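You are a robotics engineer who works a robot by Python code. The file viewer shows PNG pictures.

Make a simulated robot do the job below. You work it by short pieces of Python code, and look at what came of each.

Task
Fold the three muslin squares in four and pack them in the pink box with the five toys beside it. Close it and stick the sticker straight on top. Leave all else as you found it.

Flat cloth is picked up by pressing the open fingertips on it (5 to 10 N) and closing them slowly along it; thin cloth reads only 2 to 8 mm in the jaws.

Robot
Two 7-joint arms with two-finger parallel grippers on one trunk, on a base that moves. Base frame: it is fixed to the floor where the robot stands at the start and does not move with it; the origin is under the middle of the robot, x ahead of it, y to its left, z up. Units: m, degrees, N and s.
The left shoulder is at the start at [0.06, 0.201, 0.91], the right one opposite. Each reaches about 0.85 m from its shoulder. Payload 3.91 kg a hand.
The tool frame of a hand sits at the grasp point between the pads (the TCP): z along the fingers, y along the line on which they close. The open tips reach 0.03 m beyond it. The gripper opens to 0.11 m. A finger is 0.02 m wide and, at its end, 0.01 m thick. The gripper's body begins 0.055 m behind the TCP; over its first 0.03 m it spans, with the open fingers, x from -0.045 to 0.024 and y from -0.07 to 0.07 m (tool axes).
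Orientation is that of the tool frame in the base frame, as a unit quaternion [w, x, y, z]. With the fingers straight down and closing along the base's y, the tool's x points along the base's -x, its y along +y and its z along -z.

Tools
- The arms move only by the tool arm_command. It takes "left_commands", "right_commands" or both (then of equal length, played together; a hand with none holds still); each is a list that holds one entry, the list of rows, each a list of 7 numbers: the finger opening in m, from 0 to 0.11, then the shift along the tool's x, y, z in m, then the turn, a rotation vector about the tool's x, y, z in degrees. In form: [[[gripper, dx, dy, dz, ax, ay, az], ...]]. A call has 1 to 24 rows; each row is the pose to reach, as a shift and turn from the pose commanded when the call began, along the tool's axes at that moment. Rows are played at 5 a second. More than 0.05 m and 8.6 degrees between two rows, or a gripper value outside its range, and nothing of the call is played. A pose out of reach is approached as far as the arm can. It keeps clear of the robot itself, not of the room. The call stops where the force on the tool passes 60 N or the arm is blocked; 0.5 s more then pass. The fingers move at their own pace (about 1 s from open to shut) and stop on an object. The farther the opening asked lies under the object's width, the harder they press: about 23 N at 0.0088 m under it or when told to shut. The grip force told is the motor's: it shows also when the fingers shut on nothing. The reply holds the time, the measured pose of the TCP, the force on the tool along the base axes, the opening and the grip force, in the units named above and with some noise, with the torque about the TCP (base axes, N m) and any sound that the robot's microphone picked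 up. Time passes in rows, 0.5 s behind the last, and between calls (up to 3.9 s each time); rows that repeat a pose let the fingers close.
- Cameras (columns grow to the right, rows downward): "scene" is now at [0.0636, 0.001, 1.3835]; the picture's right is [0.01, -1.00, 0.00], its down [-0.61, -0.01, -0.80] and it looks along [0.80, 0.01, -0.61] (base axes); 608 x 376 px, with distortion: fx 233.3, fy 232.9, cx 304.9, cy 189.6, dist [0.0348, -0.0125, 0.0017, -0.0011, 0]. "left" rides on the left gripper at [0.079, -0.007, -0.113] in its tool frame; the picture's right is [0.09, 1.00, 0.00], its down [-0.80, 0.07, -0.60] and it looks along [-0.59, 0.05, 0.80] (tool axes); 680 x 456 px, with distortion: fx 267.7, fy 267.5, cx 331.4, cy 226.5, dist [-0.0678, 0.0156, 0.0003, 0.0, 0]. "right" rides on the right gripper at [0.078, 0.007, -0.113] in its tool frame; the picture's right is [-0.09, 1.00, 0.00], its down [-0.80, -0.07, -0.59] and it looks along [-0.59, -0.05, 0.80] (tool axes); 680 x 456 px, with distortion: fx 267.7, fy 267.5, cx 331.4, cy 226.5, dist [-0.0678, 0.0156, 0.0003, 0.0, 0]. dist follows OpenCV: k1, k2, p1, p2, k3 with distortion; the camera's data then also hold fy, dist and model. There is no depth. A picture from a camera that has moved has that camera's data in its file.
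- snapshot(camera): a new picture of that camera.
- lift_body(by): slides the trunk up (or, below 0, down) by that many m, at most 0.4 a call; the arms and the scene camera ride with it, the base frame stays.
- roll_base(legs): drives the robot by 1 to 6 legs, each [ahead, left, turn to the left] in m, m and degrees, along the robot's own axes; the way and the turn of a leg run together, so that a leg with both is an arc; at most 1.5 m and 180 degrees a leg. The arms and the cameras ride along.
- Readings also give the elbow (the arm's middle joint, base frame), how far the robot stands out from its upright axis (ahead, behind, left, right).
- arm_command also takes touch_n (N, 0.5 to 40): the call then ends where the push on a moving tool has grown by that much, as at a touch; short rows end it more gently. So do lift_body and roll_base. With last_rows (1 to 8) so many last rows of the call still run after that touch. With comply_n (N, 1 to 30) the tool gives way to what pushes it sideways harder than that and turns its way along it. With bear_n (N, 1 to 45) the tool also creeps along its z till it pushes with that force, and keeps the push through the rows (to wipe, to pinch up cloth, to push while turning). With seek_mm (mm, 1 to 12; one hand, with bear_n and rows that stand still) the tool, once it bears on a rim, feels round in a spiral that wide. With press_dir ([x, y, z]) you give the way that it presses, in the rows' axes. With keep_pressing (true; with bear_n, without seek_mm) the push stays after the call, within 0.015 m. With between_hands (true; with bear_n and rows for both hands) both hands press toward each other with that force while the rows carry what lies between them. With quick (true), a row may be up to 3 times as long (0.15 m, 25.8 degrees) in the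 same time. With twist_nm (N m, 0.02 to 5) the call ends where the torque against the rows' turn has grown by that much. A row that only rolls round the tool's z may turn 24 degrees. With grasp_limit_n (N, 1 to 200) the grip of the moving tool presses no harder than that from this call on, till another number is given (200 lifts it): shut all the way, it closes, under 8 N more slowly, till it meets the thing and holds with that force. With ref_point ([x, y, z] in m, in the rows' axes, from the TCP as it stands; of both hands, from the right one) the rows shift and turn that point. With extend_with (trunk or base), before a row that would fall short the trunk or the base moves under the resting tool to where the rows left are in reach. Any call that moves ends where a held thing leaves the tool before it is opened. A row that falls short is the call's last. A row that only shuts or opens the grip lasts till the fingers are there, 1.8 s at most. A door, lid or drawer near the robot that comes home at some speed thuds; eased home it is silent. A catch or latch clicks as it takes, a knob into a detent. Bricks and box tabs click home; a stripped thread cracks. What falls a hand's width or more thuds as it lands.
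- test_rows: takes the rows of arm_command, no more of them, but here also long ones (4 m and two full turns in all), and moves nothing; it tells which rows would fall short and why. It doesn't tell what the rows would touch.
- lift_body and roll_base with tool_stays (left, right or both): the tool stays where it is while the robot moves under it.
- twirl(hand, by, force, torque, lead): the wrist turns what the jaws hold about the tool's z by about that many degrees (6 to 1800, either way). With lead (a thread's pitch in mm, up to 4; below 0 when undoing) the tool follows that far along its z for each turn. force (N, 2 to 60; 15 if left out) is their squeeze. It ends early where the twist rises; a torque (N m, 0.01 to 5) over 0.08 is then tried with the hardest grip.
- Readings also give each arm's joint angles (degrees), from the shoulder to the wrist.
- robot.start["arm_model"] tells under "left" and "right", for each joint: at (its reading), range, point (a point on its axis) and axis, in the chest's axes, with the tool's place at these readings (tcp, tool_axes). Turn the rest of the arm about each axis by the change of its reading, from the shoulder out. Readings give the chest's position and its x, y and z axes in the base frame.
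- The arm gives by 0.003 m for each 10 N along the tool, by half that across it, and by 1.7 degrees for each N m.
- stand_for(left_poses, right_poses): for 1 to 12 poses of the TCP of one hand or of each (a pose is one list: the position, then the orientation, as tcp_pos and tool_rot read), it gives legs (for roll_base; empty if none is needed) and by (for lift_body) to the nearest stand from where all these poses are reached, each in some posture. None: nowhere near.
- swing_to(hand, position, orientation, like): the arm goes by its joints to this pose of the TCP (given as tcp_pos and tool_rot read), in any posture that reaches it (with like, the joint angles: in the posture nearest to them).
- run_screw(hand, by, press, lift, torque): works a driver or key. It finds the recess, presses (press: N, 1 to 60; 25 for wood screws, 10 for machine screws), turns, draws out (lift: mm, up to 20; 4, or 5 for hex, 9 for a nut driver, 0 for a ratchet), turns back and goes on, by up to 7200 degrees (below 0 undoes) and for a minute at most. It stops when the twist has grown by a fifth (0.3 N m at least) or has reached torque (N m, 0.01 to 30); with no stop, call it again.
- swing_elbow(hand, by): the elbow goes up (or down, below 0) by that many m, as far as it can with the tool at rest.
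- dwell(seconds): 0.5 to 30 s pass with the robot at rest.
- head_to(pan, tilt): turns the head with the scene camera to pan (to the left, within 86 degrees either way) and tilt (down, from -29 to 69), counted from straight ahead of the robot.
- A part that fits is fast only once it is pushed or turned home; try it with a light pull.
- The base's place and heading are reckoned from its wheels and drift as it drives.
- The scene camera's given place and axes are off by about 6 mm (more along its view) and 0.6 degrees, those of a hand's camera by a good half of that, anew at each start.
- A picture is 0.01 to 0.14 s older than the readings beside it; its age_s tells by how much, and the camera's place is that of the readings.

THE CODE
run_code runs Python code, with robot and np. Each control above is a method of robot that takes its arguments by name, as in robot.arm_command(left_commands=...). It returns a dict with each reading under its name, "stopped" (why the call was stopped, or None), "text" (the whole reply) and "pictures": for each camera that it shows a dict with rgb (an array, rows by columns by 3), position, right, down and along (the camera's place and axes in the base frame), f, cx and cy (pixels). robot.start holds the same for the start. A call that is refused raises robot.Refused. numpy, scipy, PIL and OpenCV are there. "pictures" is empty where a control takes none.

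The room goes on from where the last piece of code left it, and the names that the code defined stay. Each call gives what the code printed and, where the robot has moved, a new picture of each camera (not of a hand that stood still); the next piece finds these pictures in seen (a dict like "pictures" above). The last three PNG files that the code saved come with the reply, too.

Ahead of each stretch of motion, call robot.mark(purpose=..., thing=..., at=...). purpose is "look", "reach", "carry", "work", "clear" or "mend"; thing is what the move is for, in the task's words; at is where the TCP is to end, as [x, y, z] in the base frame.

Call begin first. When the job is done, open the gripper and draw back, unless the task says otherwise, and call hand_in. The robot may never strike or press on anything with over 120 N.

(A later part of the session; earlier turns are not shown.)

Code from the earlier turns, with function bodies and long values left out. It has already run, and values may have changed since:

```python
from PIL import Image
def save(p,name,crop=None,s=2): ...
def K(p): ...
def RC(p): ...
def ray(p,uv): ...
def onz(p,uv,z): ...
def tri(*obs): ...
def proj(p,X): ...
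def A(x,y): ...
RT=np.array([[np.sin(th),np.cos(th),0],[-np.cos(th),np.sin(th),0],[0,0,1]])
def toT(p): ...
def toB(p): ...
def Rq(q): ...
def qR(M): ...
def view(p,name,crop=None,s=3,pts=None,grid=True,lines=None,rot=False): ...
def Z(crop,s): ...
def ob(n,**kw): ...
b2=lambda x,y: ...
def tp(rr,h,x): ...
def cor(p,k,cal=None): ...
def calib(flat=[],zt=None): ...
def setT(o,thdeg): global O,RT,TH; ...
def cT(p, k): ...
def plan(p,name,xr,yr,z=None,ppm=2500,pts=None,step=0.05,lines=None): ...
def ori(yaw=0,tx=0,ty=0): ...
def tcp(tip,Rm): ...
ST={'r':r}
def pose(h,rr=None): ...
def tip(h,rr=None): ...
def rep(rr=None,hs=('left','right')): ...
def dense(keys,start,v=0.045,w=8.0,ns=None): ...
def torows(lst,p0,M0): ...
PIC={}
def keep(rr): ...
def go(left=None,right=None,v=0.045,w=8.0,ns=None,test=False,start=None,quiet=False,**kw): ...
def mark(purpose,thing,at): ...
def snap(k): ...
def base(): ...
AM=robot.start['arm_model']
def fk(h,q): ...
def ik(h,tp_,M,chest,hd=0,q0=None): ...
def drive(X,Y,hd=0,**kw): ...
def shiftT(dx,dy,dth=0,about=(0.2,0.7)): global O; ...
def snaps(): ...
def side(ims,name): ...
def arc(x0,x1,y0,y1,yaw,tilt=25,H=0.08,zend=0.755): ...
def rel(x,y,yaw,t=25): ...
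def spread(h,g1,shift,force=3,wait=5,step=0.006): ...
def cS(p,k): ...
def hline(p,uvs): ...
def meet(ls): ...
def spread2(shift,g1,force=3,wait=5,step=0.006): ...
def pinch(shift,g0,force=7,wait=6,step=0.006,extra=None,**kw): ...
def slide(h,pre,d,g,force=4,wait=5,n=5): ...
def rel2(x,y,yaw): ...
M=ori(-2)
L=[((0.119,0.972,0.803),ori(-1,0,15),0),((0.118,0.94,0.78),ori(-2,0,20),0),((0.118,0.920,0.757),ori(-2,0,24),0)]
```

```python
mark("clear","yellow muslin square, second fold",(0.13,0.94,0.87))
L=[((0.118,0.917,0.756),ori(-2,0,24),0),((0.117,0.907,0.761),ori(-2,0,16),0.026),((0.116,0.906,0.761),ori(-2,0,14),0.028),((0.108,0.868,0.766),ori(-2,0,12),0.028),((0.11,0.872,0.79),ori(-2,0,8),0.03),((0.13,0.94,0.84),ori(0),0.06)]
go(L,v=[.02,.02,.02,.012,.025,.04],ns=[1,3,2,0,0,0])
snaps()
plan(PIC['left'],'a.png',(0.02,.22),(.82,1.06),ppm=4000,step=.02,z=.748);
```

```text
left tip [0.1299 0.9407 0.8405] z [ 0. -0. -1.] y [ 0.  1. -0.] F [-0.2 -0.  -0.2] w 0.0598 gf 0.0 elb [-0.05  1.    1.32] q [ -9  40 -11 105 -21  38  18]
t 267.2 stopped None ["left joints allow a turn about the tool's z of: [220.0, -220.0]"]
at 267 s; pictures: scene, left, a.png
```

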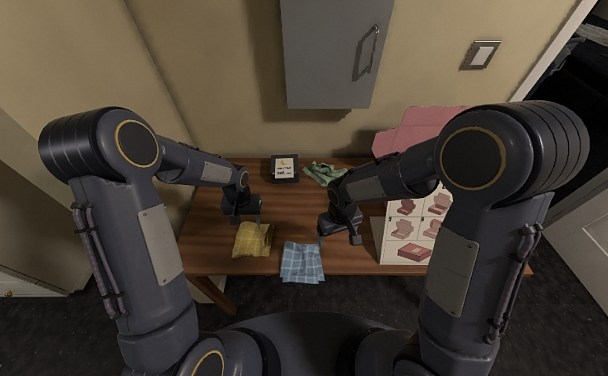

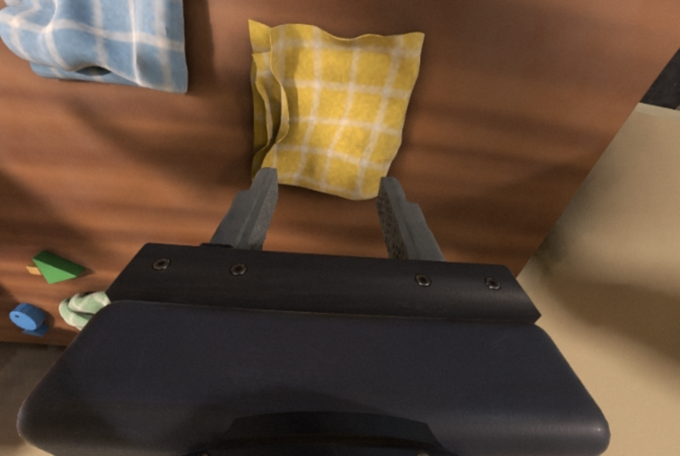

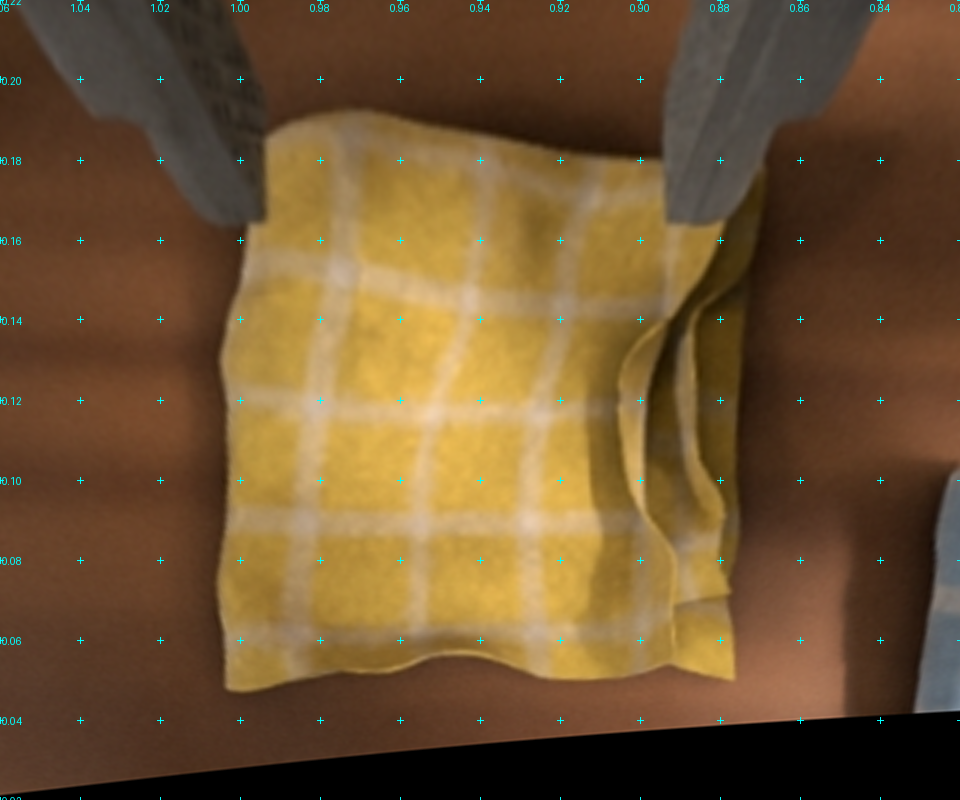

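```python
mark("work","folded yellow and blue squares, slide them over the table's edge",(0.097,0.94,0.772))
M=ori(-2)
L=[((0.195,0.939,0.80),M,0.06),((0.208,0.939,0.765),M,0.06),((0.204,0.939,0.7435),M,0.06),((0.15,0.94,0.7433),ori(-1),0.06),((0.097,0.941,0.7433),ori(0),0.06),((0.104,0.941,0.765),ori(0),0.06),((0.07,0.96,0.86),ori(-20),0.09)]
Rr=[((0.085,0.71,0.84),ori(8),0.07),((0.112,0.75,0.80),ori(0),0.06),((0.119,0.762,0.765),M,0.06),((0.116,0.762,0.7428),M,0.06),((0.091,0.762,0.7428),M,0.06),((0.098,0.762,0.765),M,0.06),((0.06,0.73,0.86),ori(20),0.09)]
go(L,Rr,v=[.035,.03,.015,.012,.012,.02,.04])
snaps()
side([plan(PIC['left'],None,(-0.08,.12),(.84,1.04),ppm=3600,step=.02,z=.745),plan(PIC['right'],None,(-0.08,.12),(.66,.86),ppm=3600,step=.02,z=.745)],'a.png')
```

```text
left tip [0.0691 0.9597 0.8597] z [-0. -0. -1.] y [ 0.34  0.94 -0.  ] F [-0.1  0.   0. ] w 0.0895 gf 0.0 elb [-0.1   1.03  1.35] q [ -6  30  -8 117 -28  36   2]
right tip [0.0595 0.7305 0.8594] z [ 0. -0. -1.] y [-0.34  0.94 -0.  ] F [-0.4  0.4  0. ] w 0.09 gf 0.0 elb [-0.09  0.61  1.34] q [-41  46 -14 108 -12  37  20]
t 273.1 stopped None ["left joints allow a turn about the tool's z of: [200.0, -240.0]", "right joints allow a turn about the tool's z of: [210.0, -230.0]"]
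at 273 s; pictures: scene, right, left, a.png
```

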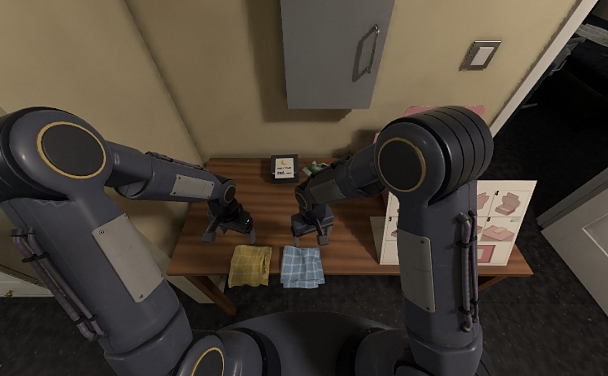

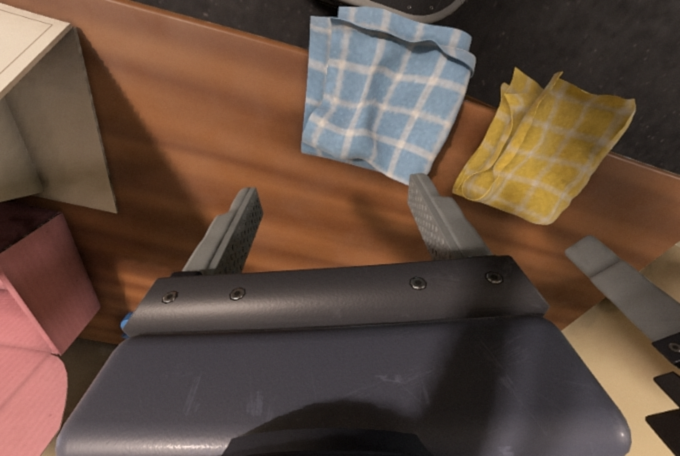

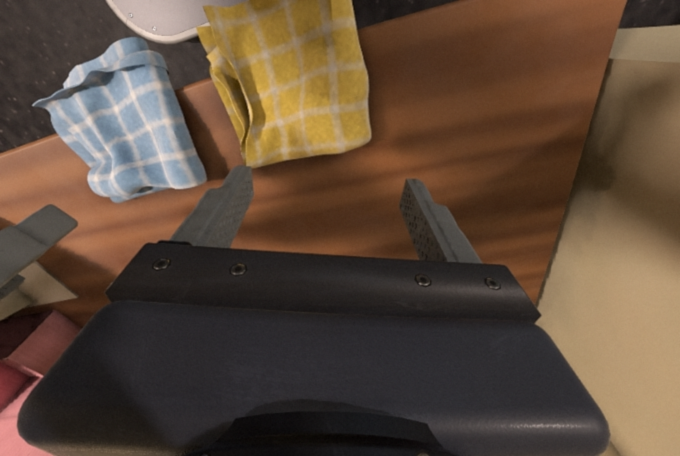

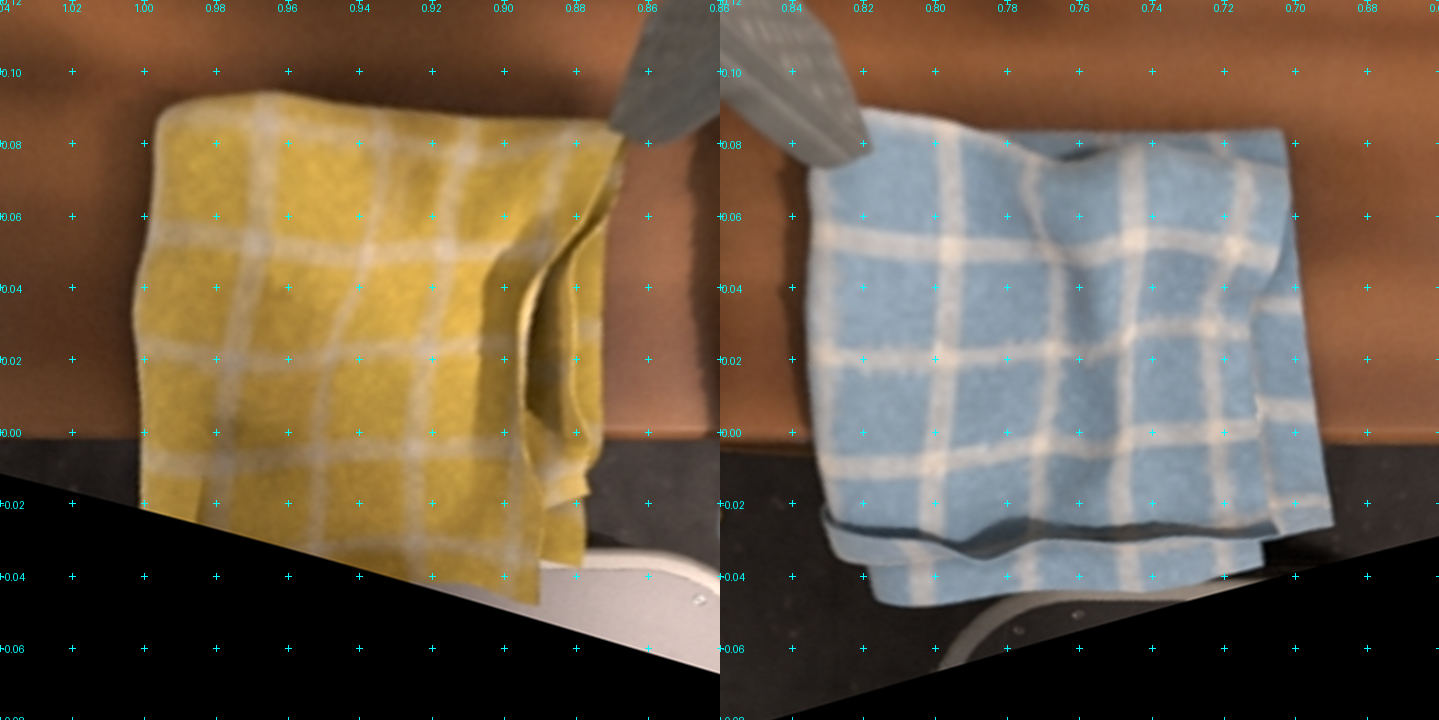

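```python
view(PIC['scene'],'a.png',(220,235,335,300),10);
print('blue corner',tri((PIC['left'],(32,105)),(PIC['right'],(310,15))))
print('yel',tri((PIC['left'],(197,28)),(PIC['right'],(515,67))),tri((PIC['left'],(204,6)),(PIC['right'],(562,71))))
for ch in [(-.62,.85,1.07),(-.70,.85,1.07),(-.70,.85,.95)]:
  print(ch)
  for h,t,M,q0 in [('left',(-.004,.935,.746),ori(-90,65),[0,50,0,100,0,-50,-90]),('right',(-.004,.765,.746),ori(90,65),[0,50,0,100,0,-50,-90]),('left',(-.08,.935,.78),ori(-90,65),[0,50,0,100,0,-50,-90]),('left',(-.05,.96,.95),ori(-90,0),None)]:
    q,e,pts=ik(h,t,M,ch,q0=q0); print(h,t,q.round(),round(e,1),pts[3].round(2))
```

```text
blue corner (array([-0.0285,  0.6889,  0.7383]), [0.0019, 0.0019])
yel (array([-0.0391,  0.8731,  0.7295]), [0.0004, 0.0004]) (array([-0.0458,  0.8959,  0.7574]), [0.0001, 0.0001])
(-0.62, 0.85, 1.07)
left (-0.004, 0.935, 0.746) [  -5.   80.    0.   98.   15.  -64. -113.] 0.0 [-0.23  1.04  1.14]
right (-0.004, 0.765, 0.746) [  -5.   80.    0.   98.   15.  -64. -113.] 0.0 [-0.23  0.66  1.14]
left (-0.08, 0.935, 0.78) [  -9.   75.    0.  115.   17.  -76. -109.] 0.0 [-0.24  1.03  1.17]
left (-0.05, 0.96, 0.95) [-13.  48.   1.  70. -22.  68. -67.] 0.0 [-0.32  1.07  1.3 ]
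(-0.7, 0.85, 1.07)
left (-0.004, 0.935, 0.746) [  -4.   82.    0.   81.   16.  -50. -117.] 0.0 [-0.31  1.04  1.12]
right (-0.004, 0.765, 0.746) [  -4.   82.    0.   81.   16.  -50. -117.] 0.0 [-0.31  0.66  1.12]
left (-0.08, 0.935, 0.78) [  -7.   74.    0.  101.   17.  -62. -114.] 0.0 [-0.32  1.05  1.17]
left (-0.05, 0.96, 0.95) [-12.  63.   1.  41. -21.  81. -74.] 0.0 [-0.35  1.05  1.23]
(-0.7, 0.85, 0.95)
left (-0.004, 0.935, 0.746) [ -10.   64.    0.   92.   25.  -44. -123.] 0.0 [-0.34  1.05  1.11]
right (-0.004, 0.765, 0.746) [ -10.   64.    0.   92.   25.  -44. -123.] 0.0 [-0.34  0.65  1.11]
left (-0.08, 0.935, 0.78) [ -13.   55.    0.  110.   27.  -53. -120.] 0.0 [-0.37  1.06  1.16]
left (-0.05, 0.96, 0.95) [-16.  65.   1.  17. -21. 103. -78.] 0.0 [-0.35  1.02  1.11]
at 273 s; pictures: a.png
```

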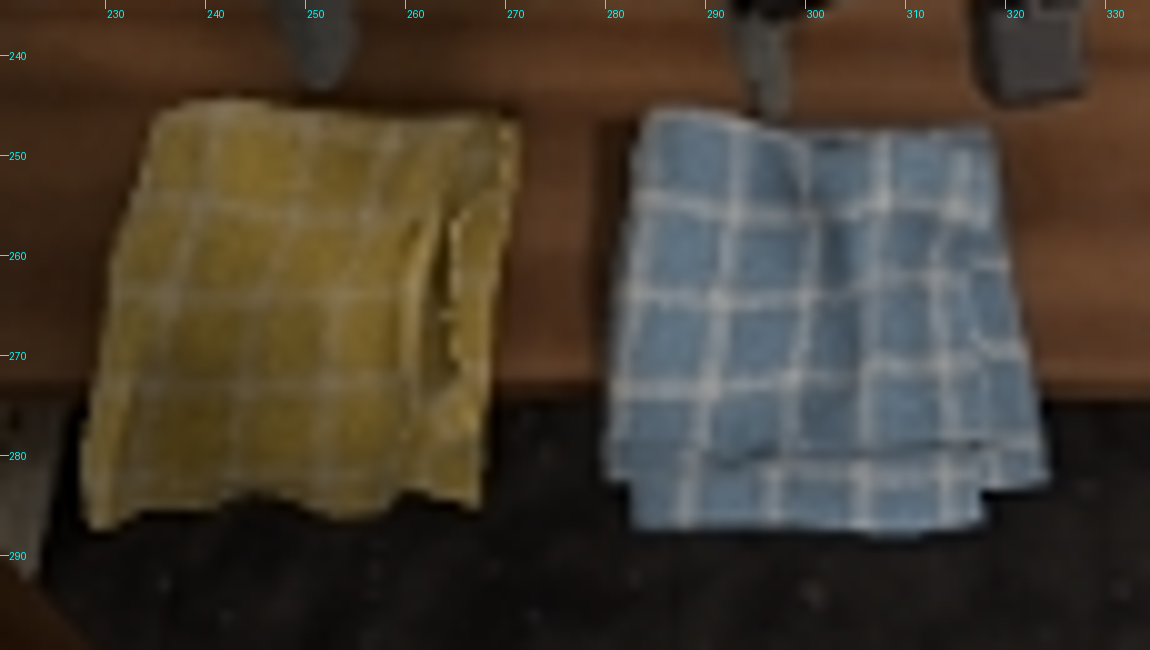

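```python
import inspect
snaps()
view(PIC['scene'],'s.png',None,2) if False else None
print(base(), tip('left'), tip('right'))
```

```text
(array([-0.3295,  0.7459,  1.0694]), np.float64(-0.31769513776637837)) [0.0691 0.9597 0.8597] [0.0595 0.7305 0.8594]
at 273 s; pictures: none, as the robot has not moved
```

```python
view(PIC['scene'],'s.png',None,2.4)
plan(PIC['scene'],'p.png',(-0.1,0.6),(-0.02,1.25),ppm=1100)
a=view(PIC['left'],'l.png',None,1.2); b=view(PIC['right'],'r.png',None,1.2); side([a,b],'lr.png')
import os
for n in ('s.png','p.png','lr.png'): Image.open(n).save(n)
print(ST['r']['text'])
```

```text
clock: 273.1
left_tcp_pos: [1.1865, 0.5327, 0.8897]
left_tool_rot: [-0.002, 0.669, 0.744, -0.001]
left_ft_force: [0.0, 0.1, 0.0]
left_torque: [-0.03, -0.01, 0.0]
left_grip_width: 0.0895
left_grasp_force: 0.0
left_joint angles: [-5.9, 30.3, -8.3, 117.3, -27.9, 35.5, 2.5]
left_elbow: [1.175, 0.715, 1.35]
right_tcp_pos: [0.9762, 0.4413, 0.8894]
right_tool_rot: [-0.001, 0.376, 0.927, -0.002]
right_ft_force: [0.2, 0.5, 0.0]
right_torque: [-0.08, 0.04, -0.01]
right_grip_width: 0.09
right_grasp_force: 0.0
right_joint angles: [-40.8, 46.1, -14.4, 108.5, -12.2, 37.0, 20.0]
right_elbow: [0.804, 0.522, 1.3441]
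left joints allow a turn about the tool's z of: [200.0, -240.0]
right joints allow a turn about the tool's z of: [210.0, -230.0]
trunk travel left (down, up): [-0.514, 0.076]
robot x, y, heading: [0.8205, 0.7998, -64.4]
stands out: [0.46, 0.29, 0.35, 0.3]
chest position: [0.8199, 0.7978, 1.0694]
chest axes: [[0.4316, -0.902, -0.0019], [0.902, 0.4316, -0.0006], [0.0014, -0.0014, 1.0]]
head pan, tilt: [-0.1, 50.1]
at 273 s; pictures: s.png, p.png, lr.png
```

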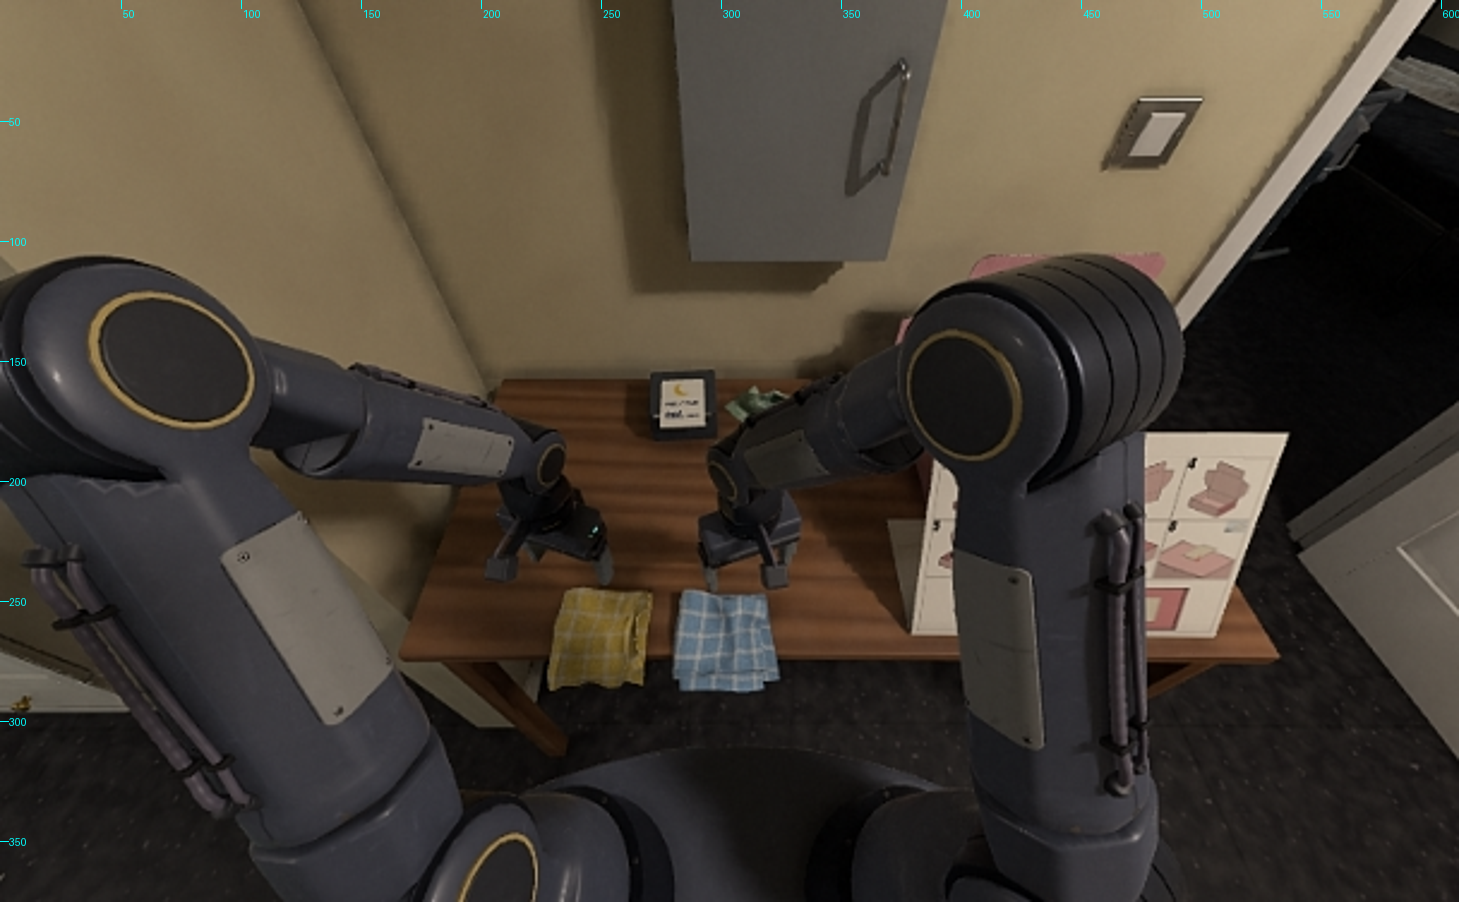

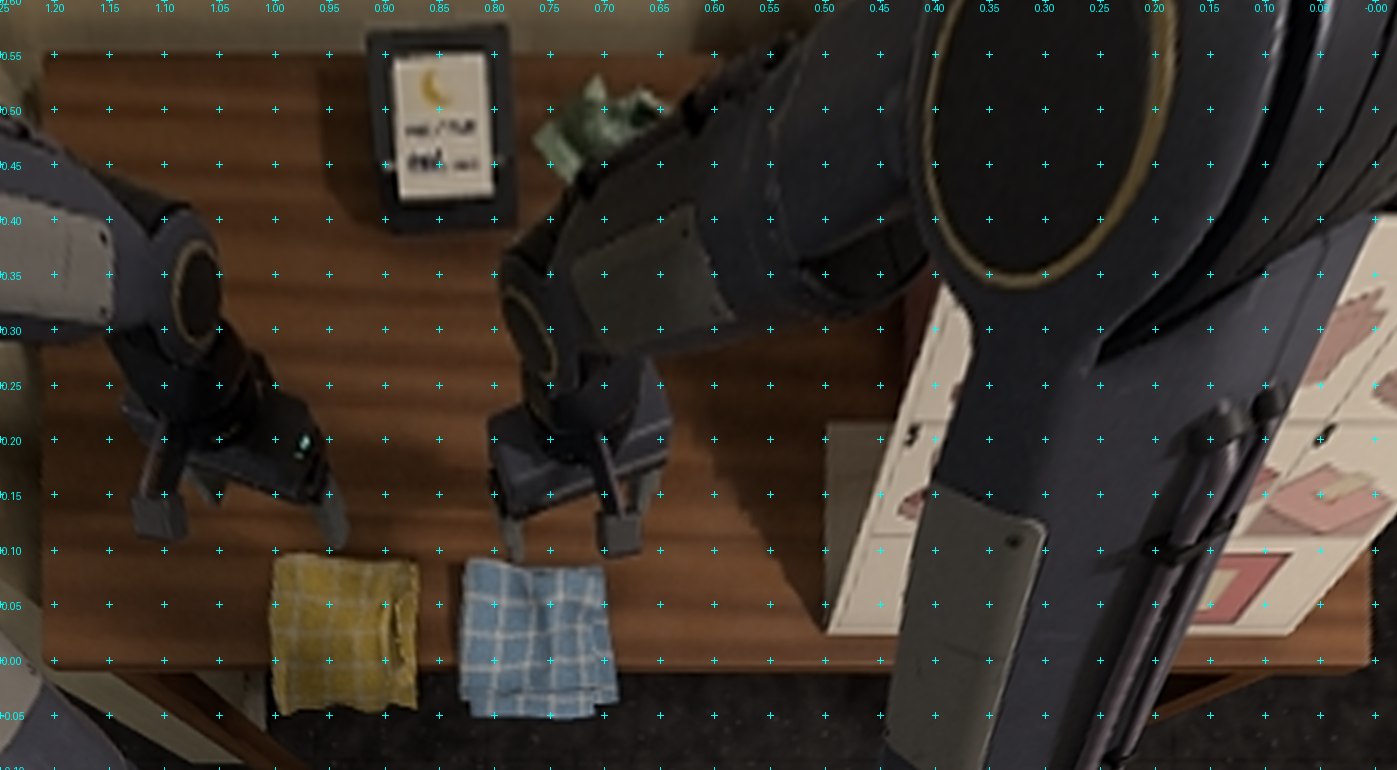

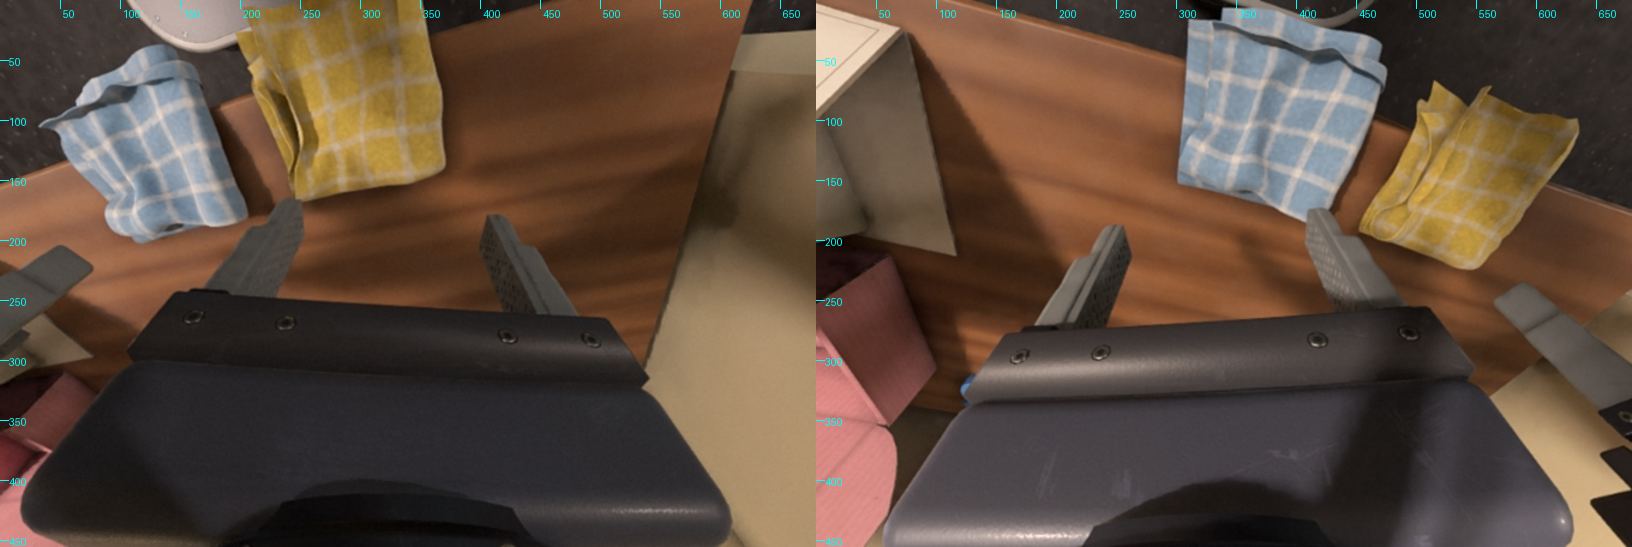

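```python
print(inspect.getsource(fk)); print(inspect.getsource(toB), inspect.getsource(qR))
ch=np.array([-0.62,0.85,1.069])
GY={'left':0.937,'right':0.765}; GM={'left':ori(-90,65),'right':ori(90,65)}
PRE={};QP={}
for h in GY:
    g=np.array([-0.004,GY[h],0.746]); PRE[h]=g-0.085*GM[h][:,2]
    q0=np.array(ST['r'][h+'_joint angles'])
    for seed in ([-5,80,0,98,15,-64,-113],[-5,80,0,98,15,-64,67]):
        q,e,pts=ik(h,PRE[h],GM[h],ch,0,seed); print(h,q.round(),round(e,2),pts[3].round(2))
    q,e,pts=ik(h,PRE[h],GM[h],ch,0,[-5,80,0,98,15,-64,q0[6]]); QP[h]=q
    print(' from',q0,'to',q.round(),AM[h]['range'])
    for s in np.linspace(0,1,7):
        a,b,p=fk(h,q0+(q-q0)*s); print('  ',(a+ch+.03*b[:,2]).round(3),b[:,2].round(2),(p[3]+ch).round(2))
```

```text
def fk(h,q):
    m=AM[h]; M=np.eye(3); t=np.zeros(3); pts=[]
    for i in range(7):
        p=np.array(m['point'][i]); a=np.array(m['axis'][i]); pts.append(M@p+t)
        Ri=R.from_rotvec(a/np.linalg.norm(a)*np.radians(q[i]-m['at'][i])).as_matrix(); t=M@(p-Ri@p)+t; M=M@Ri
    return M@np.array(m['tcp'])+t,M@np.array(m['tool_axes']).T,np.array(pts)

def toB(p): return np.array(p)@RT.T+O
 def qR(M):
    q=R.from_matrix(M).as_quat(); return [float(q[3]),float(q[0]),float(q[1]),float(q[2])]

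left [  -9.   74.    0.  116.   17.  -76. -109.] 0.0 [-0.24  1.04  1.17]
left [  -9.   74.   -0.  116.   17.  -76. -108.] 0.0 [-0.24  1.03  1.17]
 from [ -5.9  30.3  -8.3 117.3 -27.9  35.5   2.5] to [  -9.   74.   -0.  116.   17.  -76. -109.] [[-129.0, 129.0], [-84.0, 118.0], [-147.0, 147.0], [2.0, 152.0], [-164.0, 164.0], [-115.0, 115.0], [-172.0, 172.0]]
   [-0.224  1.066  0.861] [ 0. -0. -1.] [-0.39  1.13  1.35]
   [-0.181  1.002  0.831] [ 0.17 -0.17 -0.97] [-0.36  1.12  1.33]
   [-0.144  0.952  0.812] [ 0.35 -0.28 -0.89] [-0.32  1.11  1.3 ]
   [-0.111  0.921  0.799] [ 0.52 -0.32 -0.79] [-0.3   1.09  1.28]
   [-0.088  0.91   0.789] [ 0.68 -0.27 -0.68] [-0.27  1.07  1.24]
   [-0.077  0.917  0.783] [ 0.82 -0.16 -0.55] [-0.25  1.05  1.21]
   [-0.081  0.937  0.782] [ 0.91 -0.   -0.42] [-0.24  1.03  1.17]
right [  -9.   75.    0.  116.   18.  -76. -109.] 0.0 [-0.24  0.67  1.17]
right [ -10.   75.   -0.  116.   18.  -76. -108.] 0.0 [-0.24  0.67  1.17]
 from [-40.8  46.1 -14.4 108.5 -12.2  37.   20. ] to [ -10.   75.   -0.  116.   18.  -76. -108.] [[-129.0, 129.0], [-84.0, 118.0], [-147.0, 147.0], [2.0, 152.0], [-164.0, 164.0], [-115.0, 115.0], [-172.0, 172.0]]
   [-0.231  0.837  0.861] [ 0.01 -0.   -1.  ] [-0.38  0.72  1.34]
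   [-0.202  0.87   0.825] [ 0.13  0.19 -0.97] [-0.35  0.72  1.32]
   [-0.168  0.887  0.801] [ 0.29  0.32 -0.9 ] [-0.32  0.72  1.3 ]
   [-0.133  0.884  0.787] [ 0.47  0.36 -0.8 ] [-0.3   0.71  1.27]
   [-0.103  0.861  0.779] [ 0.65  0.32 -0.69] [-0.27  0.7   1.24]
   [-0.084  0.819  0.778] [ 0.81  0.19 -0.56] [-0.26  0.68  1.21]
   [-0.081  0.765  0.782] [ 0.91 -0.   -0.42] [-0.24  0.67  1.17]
at 273 s; pictures: none, as the robot has not moved
```

```python
def swing(h,tp_,M,like=None):
    kw={} if like is None else {'like':[float(x) for x in like]}
    rr=keep(robot.swing_to(hand=h,position=[float(x) for x in toB(tcp(tp_,M))],orientation=qR(RT@M),**kw)); rep(rr,[h]); return rr
mark('reach','folded blue and yellow muslin squares',tcp(PRE['right'],GM['right']))
drive(-0.62,0.85)
swing('right',PRE['right'],GM['right'],QP['right'])
mark('reach','folded yellow muslin square',tcp(PRE['left'],GM['left']))
swing('left',PRE['left'],GM['left'],QP['left'])
snaps()
view(PIC['scene'],'s.png',None,2.4)
a=view(PIC['left'],'l.png',None,1.2); b=view(PIC['right'],'r.png',None,1.2); side([a,b],'lr.png')
```

```text
left tip [-0.2251  1.0622  0.8596] z [ 0. -0. -1.] y [ 0.35  0.94 -0.  ] F [-0.  -0.1 -0.4] w 0.0895 gf 0.2 elb [-0.39  1.13  1.35] q [ -6  30  -8 118 -28  35   3]
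right tip [-0.2369  0.8337  0.8597] z [ 0. -0. -1.] y [-0.33  0.94 -0.  ] F [-0.1  0.5 -0.2] w 0.09 gf 0.1 elb [-0.39  0.72  1.34] q [-41  46 -14 109 -12  37  20]
t 275.6 stopped None []
(array([-0.6254,  0.8531,  1.0694]), np.float64(-1.017695137766367))
right tip [-0.0811  0.7651  0.7821] z [ 0.91  0.   -0.42] y [-0.42  0.   -0.91] F [-1.5  0.2 -0.1] w 0.09 gf 0.0 elb [-0.25  0.68  1.18] q [ -12   74   -2  115   18  -74 -106]
t 279.4 stopped None []
left tip [-0.0812  0.9372  0.7819] z [ 0.91  0.   -0.42] y [0.42 0.   0.91] F [ 0.6 -0.1 -0.2] w 0.0895 gf 0.0 elb [-0.25  1.02  1.18] q [ -11   74   -3  116   18  -75 -106]
t 283.1 stopped None []
at 283 s; pictures: scene, right, left, l.png, r.png, lr.png
```

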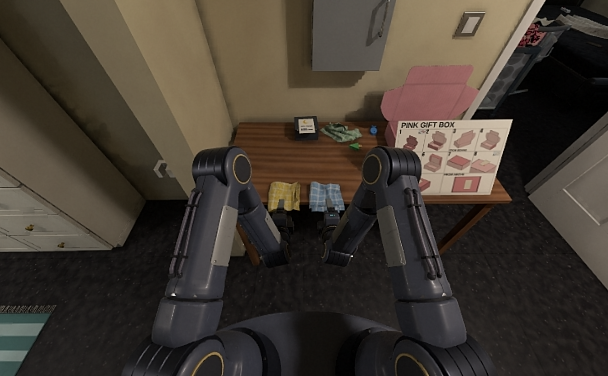

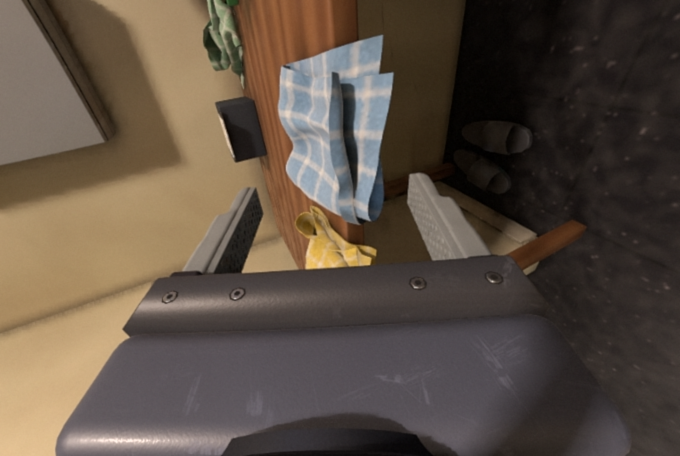

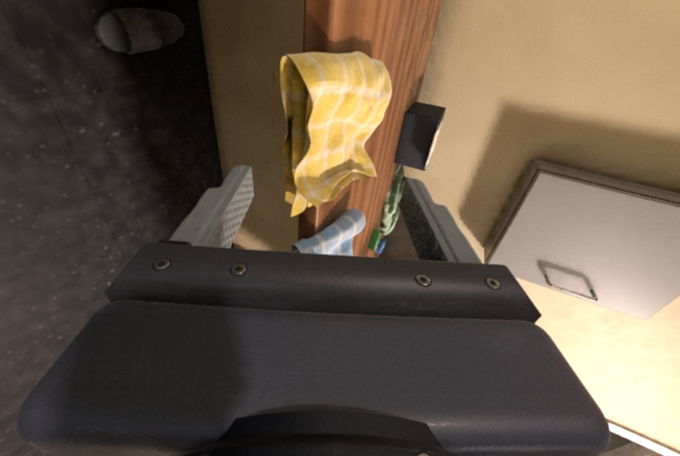

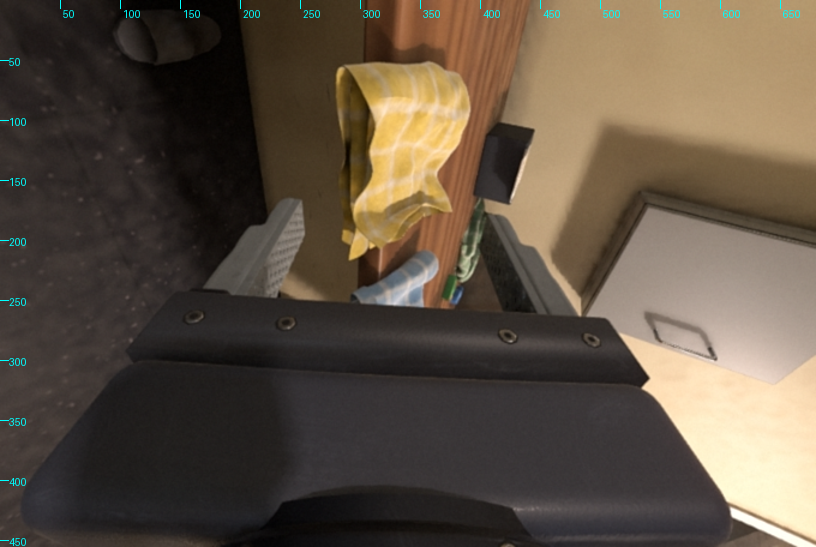

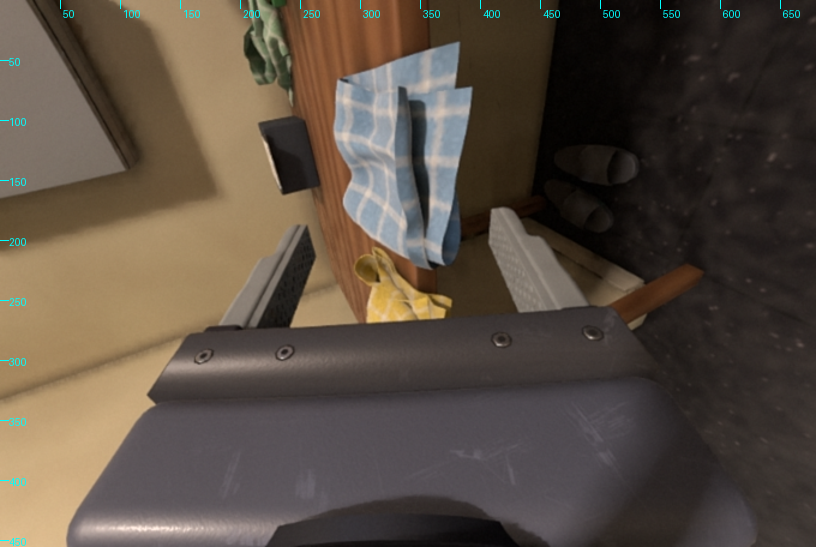

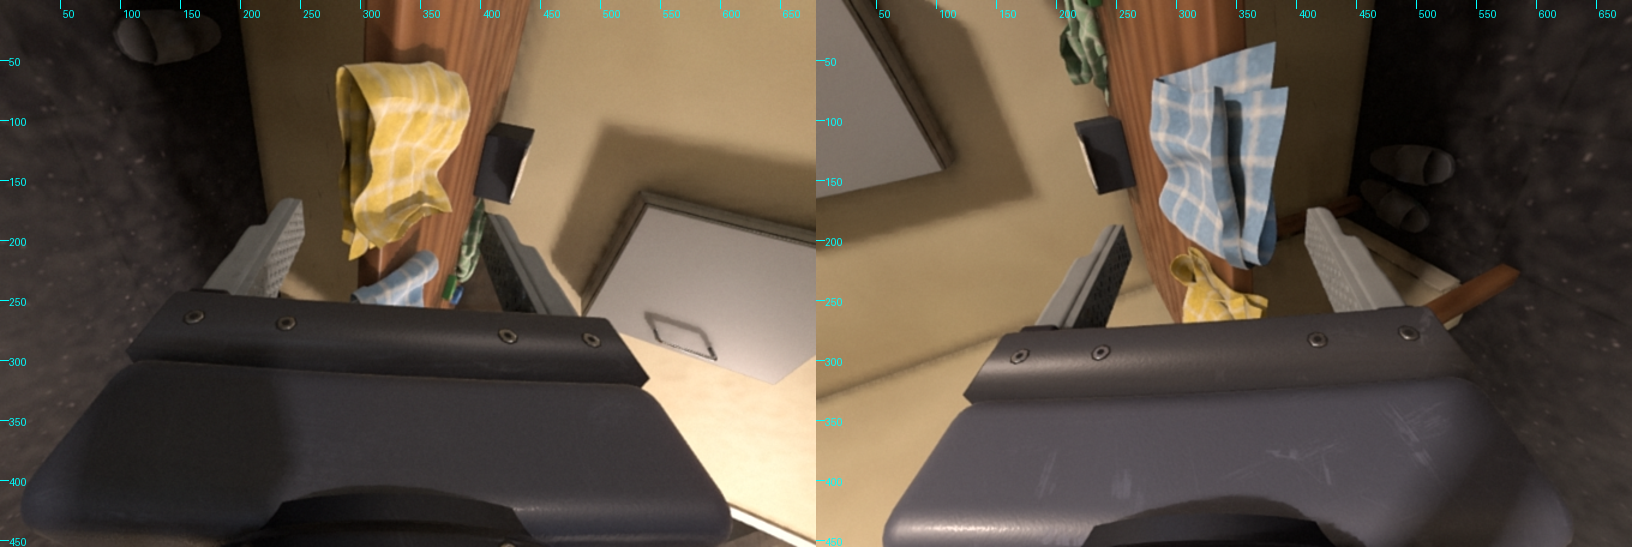

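```python
SIDE={k:PIC[k] for k in PIC}
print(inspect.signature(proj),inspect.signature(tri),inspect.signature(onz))
ims=[]
for h in ('left','right'):
    p=PIC[h]; M=GM[h]; g=np.array([-0.004,GY[h],0.746])
    L=[[proj(p,[0,y,0.7413]) for y in np.linspace(GY[h]-.15,GY[h]+.15,12)]]
    for sg in (-1,1):
        L.append([proj(p,g-M[:,2]*d+sg*M[:,1]*0.055) for d in (0.085,0.04,0)]+[proj(p,g)])
    ims.append(view(p,'x.png',(200,20,480,280),2.8,lines=L))
side(ims,'lr.png')
plan(PIC['scene'],'p.png',(-0.1,0.6),(-0.05,1.26),ppm=1100,lines=[[(0,0),(0,1.211),(0.55,1.211),(0.55,0),(0,0)],[(0.024,0.4965),(0.024,0.079)]])
view(PIC['scene'],'s.png',(280,50,520,210),6)
```

```text
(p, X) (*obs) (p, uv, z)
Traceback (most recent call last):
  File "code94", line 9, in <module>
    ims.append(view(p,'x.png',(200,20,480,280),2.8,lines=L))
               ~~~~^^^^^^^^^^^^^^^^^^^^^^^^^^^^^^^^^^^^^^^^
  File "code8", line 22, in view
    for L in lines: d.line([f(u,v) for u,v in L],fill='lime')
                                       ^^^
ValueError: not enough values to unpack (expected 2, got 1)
at 283 s; pictures: none, as the robot has not moved
```

```python
ims=[]
for h in ('left','right'):
    p=PIC[h]; M=GM[h]; g=np.array([-0.004,GY[h],0.746])
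    L=[proj(p,np.array([[0,y,0.7413] for y in np.linspace(GY[h]-.15,GY[h]+.15,12)]))]
    for sg in (-1,1):
        L.append(proj(p,np.array([g-M[:,2]*d+sg*M[:,1]*0.055 for d in (0.085,0.04,0)]+[g])))
    ims.append(view(p,'x.png',(200,20,480,280),2.8,lines=L))
side(ims,'lr.png')
plan(PIC['scene'],'p.png',(-0.1,0.6),(-0.05,1.26),ppm=1100,lines=[[(0,0),(0,1.211),(0.55,1.211),(0.55,0),(0,0)],[(0.024,0.4965),(0.024,0.079)]])
view(PIC['scene'],'s.png',(280,50,520,210),6)
```

```text
at 283 s; pictures: lr.png, p.png, s.png
```

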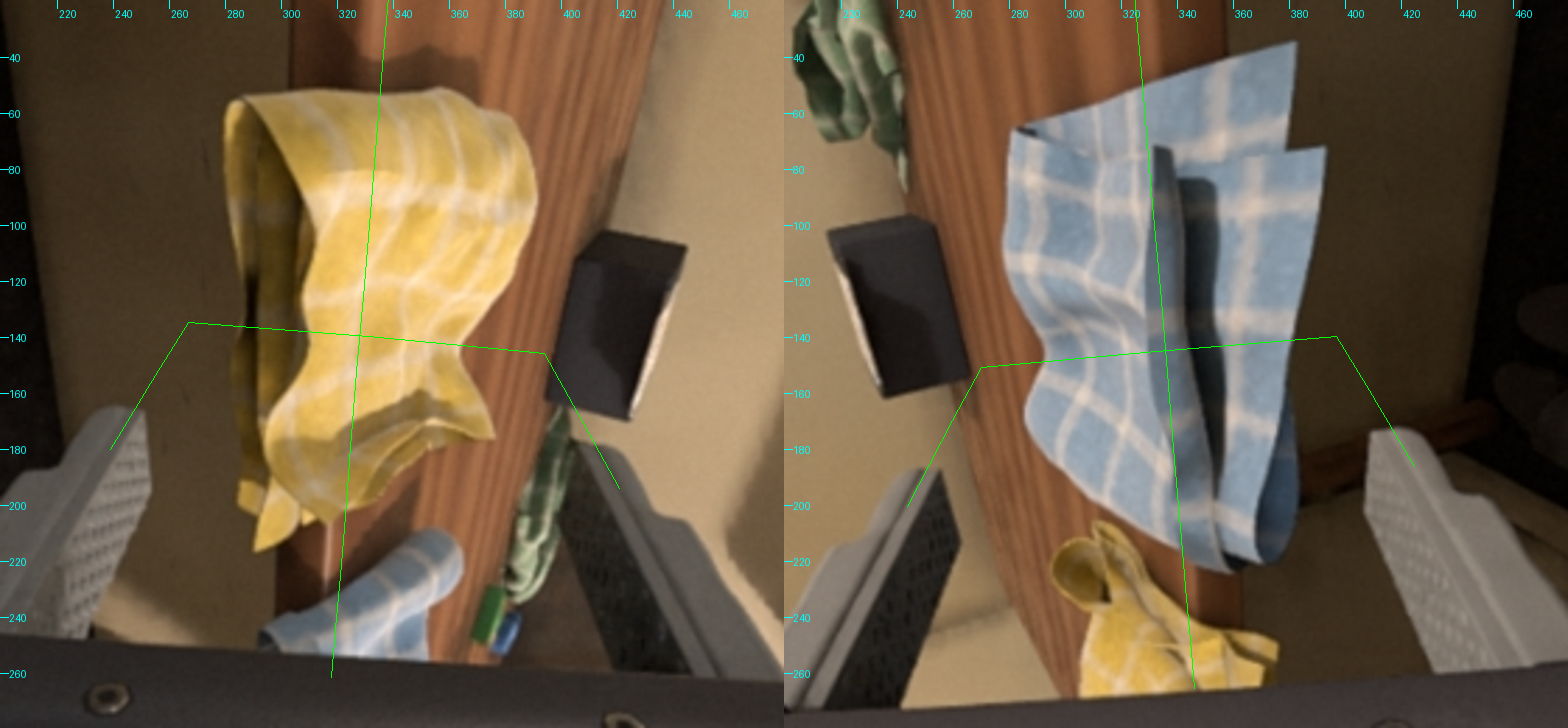

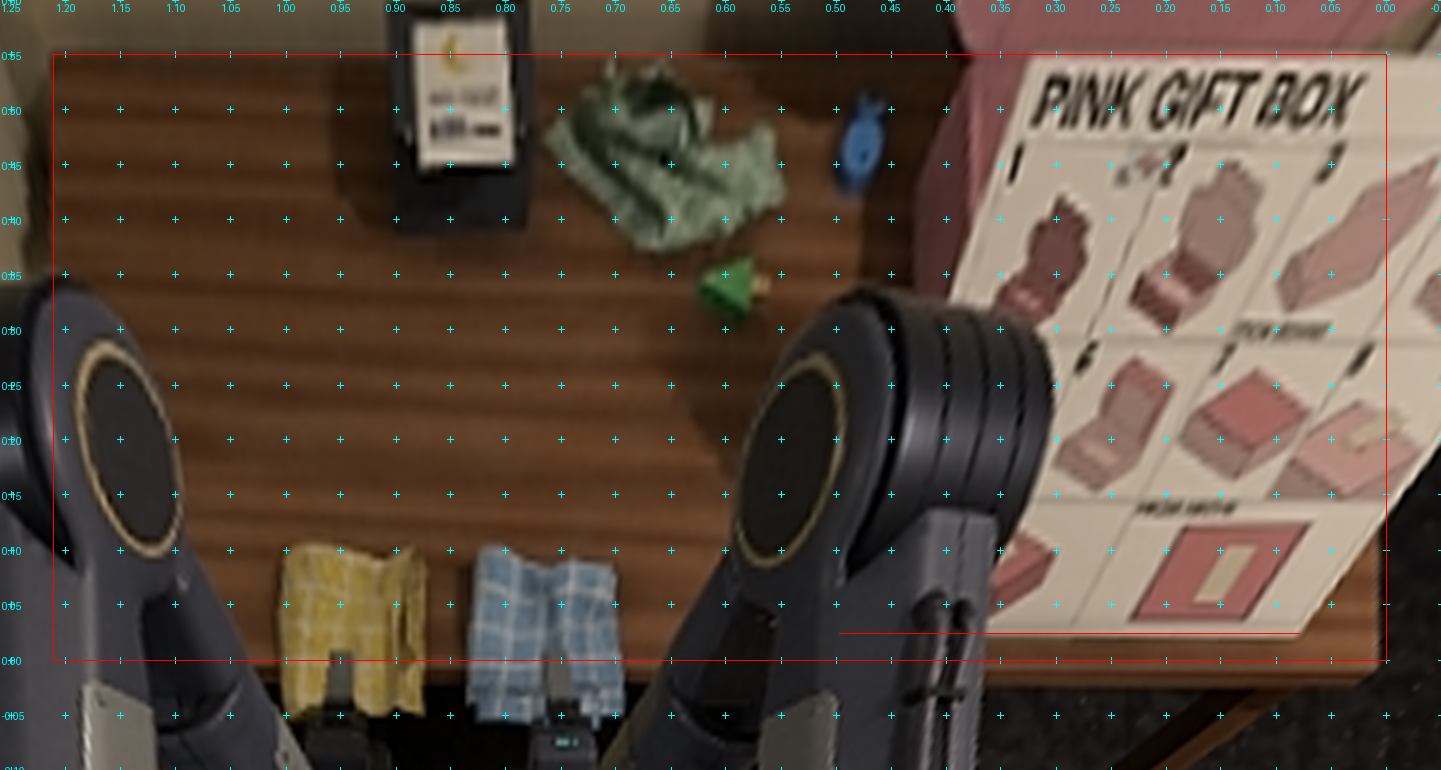

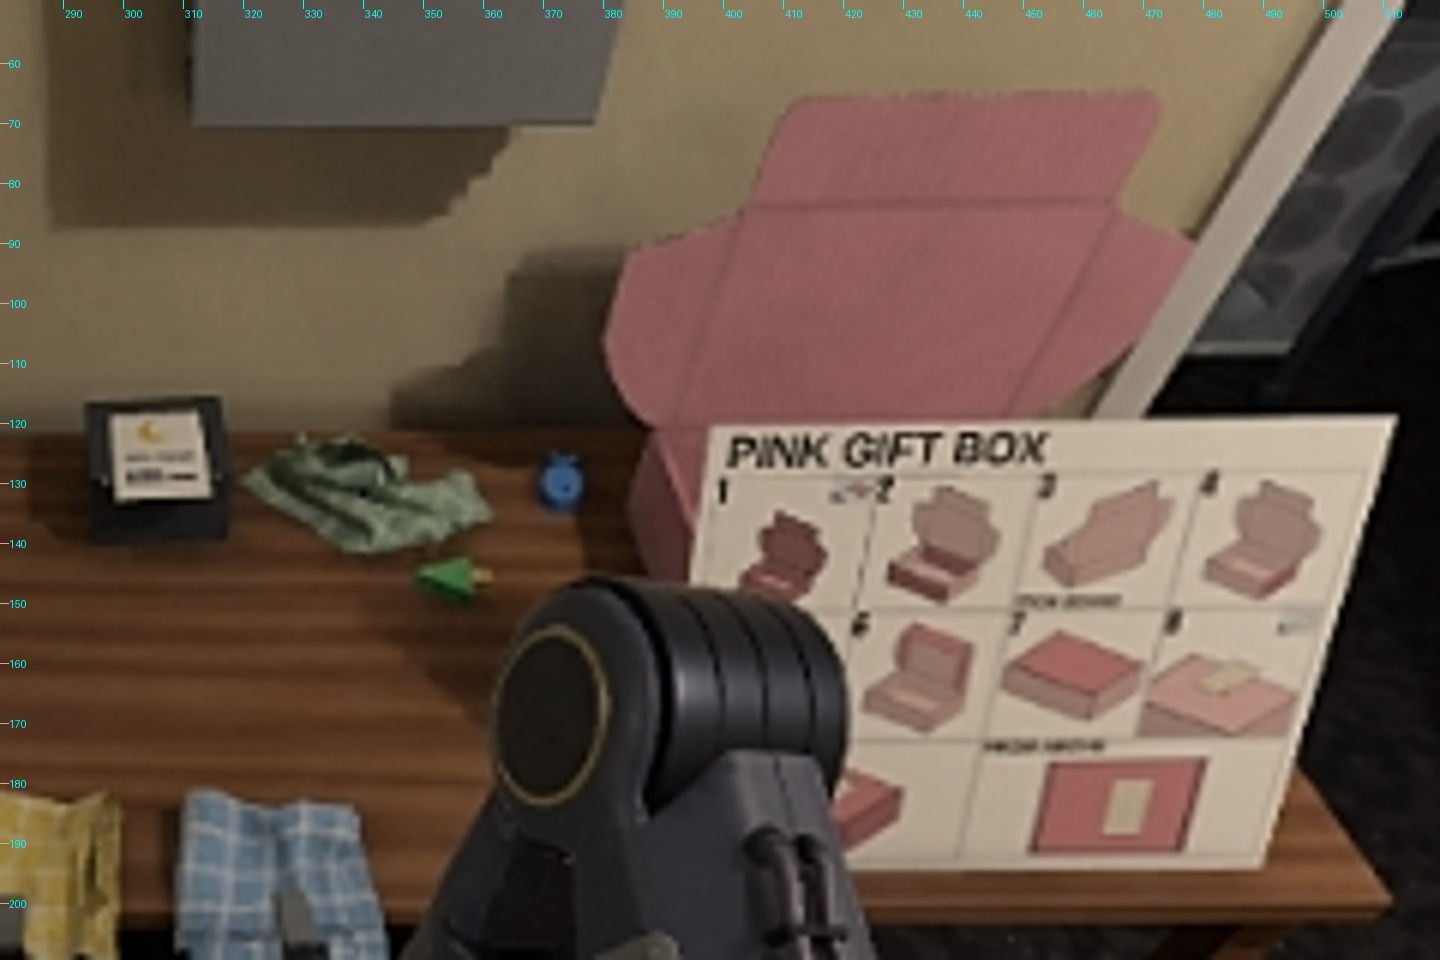

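```python
G={h:np.array([-0.008,GY[h],0.747]) for h in GY}
mark('reach','folded blue and yellow muslin squares',tcp(G['right'],GM['right']))
go(**{h:[(G[h]-0.03*GM[h][:,2],GM[h],0.105),(G[h],GM[h],0.09),(G[h],GM[h],0.03),(G[h],GM[h],0.0),(G[h],GM[h],0.0)] for h in GY},ns=[3,3,3,3,2])
snaps()
a=view(PIC['left'],'x.png',(180,0,500,300),2.4); b=view(PIC['right'],'x.png',(180,0,500,300),2.4); side([a,b],'lr.png')
```

```text
left tip [-0.008   0.9365  0.7472] z [ 0.91 -0.01 -0.42] y [ 0.42 -0.    0.91] F [1.2 0.3 1.5] w 0.0034 gf 22.8 elb [-0.24  1.02  1.15] q [  -8   79   -4   99   16  -64 -108]
right tip [-0.0078  0.7655  0.747 ] z [ 0.91  0.   -0.42] y [-0.42  0.   -0.91] F [-1.5 -0.2  0.5] w 0.0034 gf 7.3 elb [-0.24  0.68  1.15] q [ -10   80   -4   98   16  -63 -108]
t 292.5 stopped None ["left joints allow a turn about the tool's z of: [150.0, -360.0]", "right joints allow a turn about the tool's z of: [360.0, -150.0]"]
at 293 s; pictures: scene, right, left, x.png, lr.png
```

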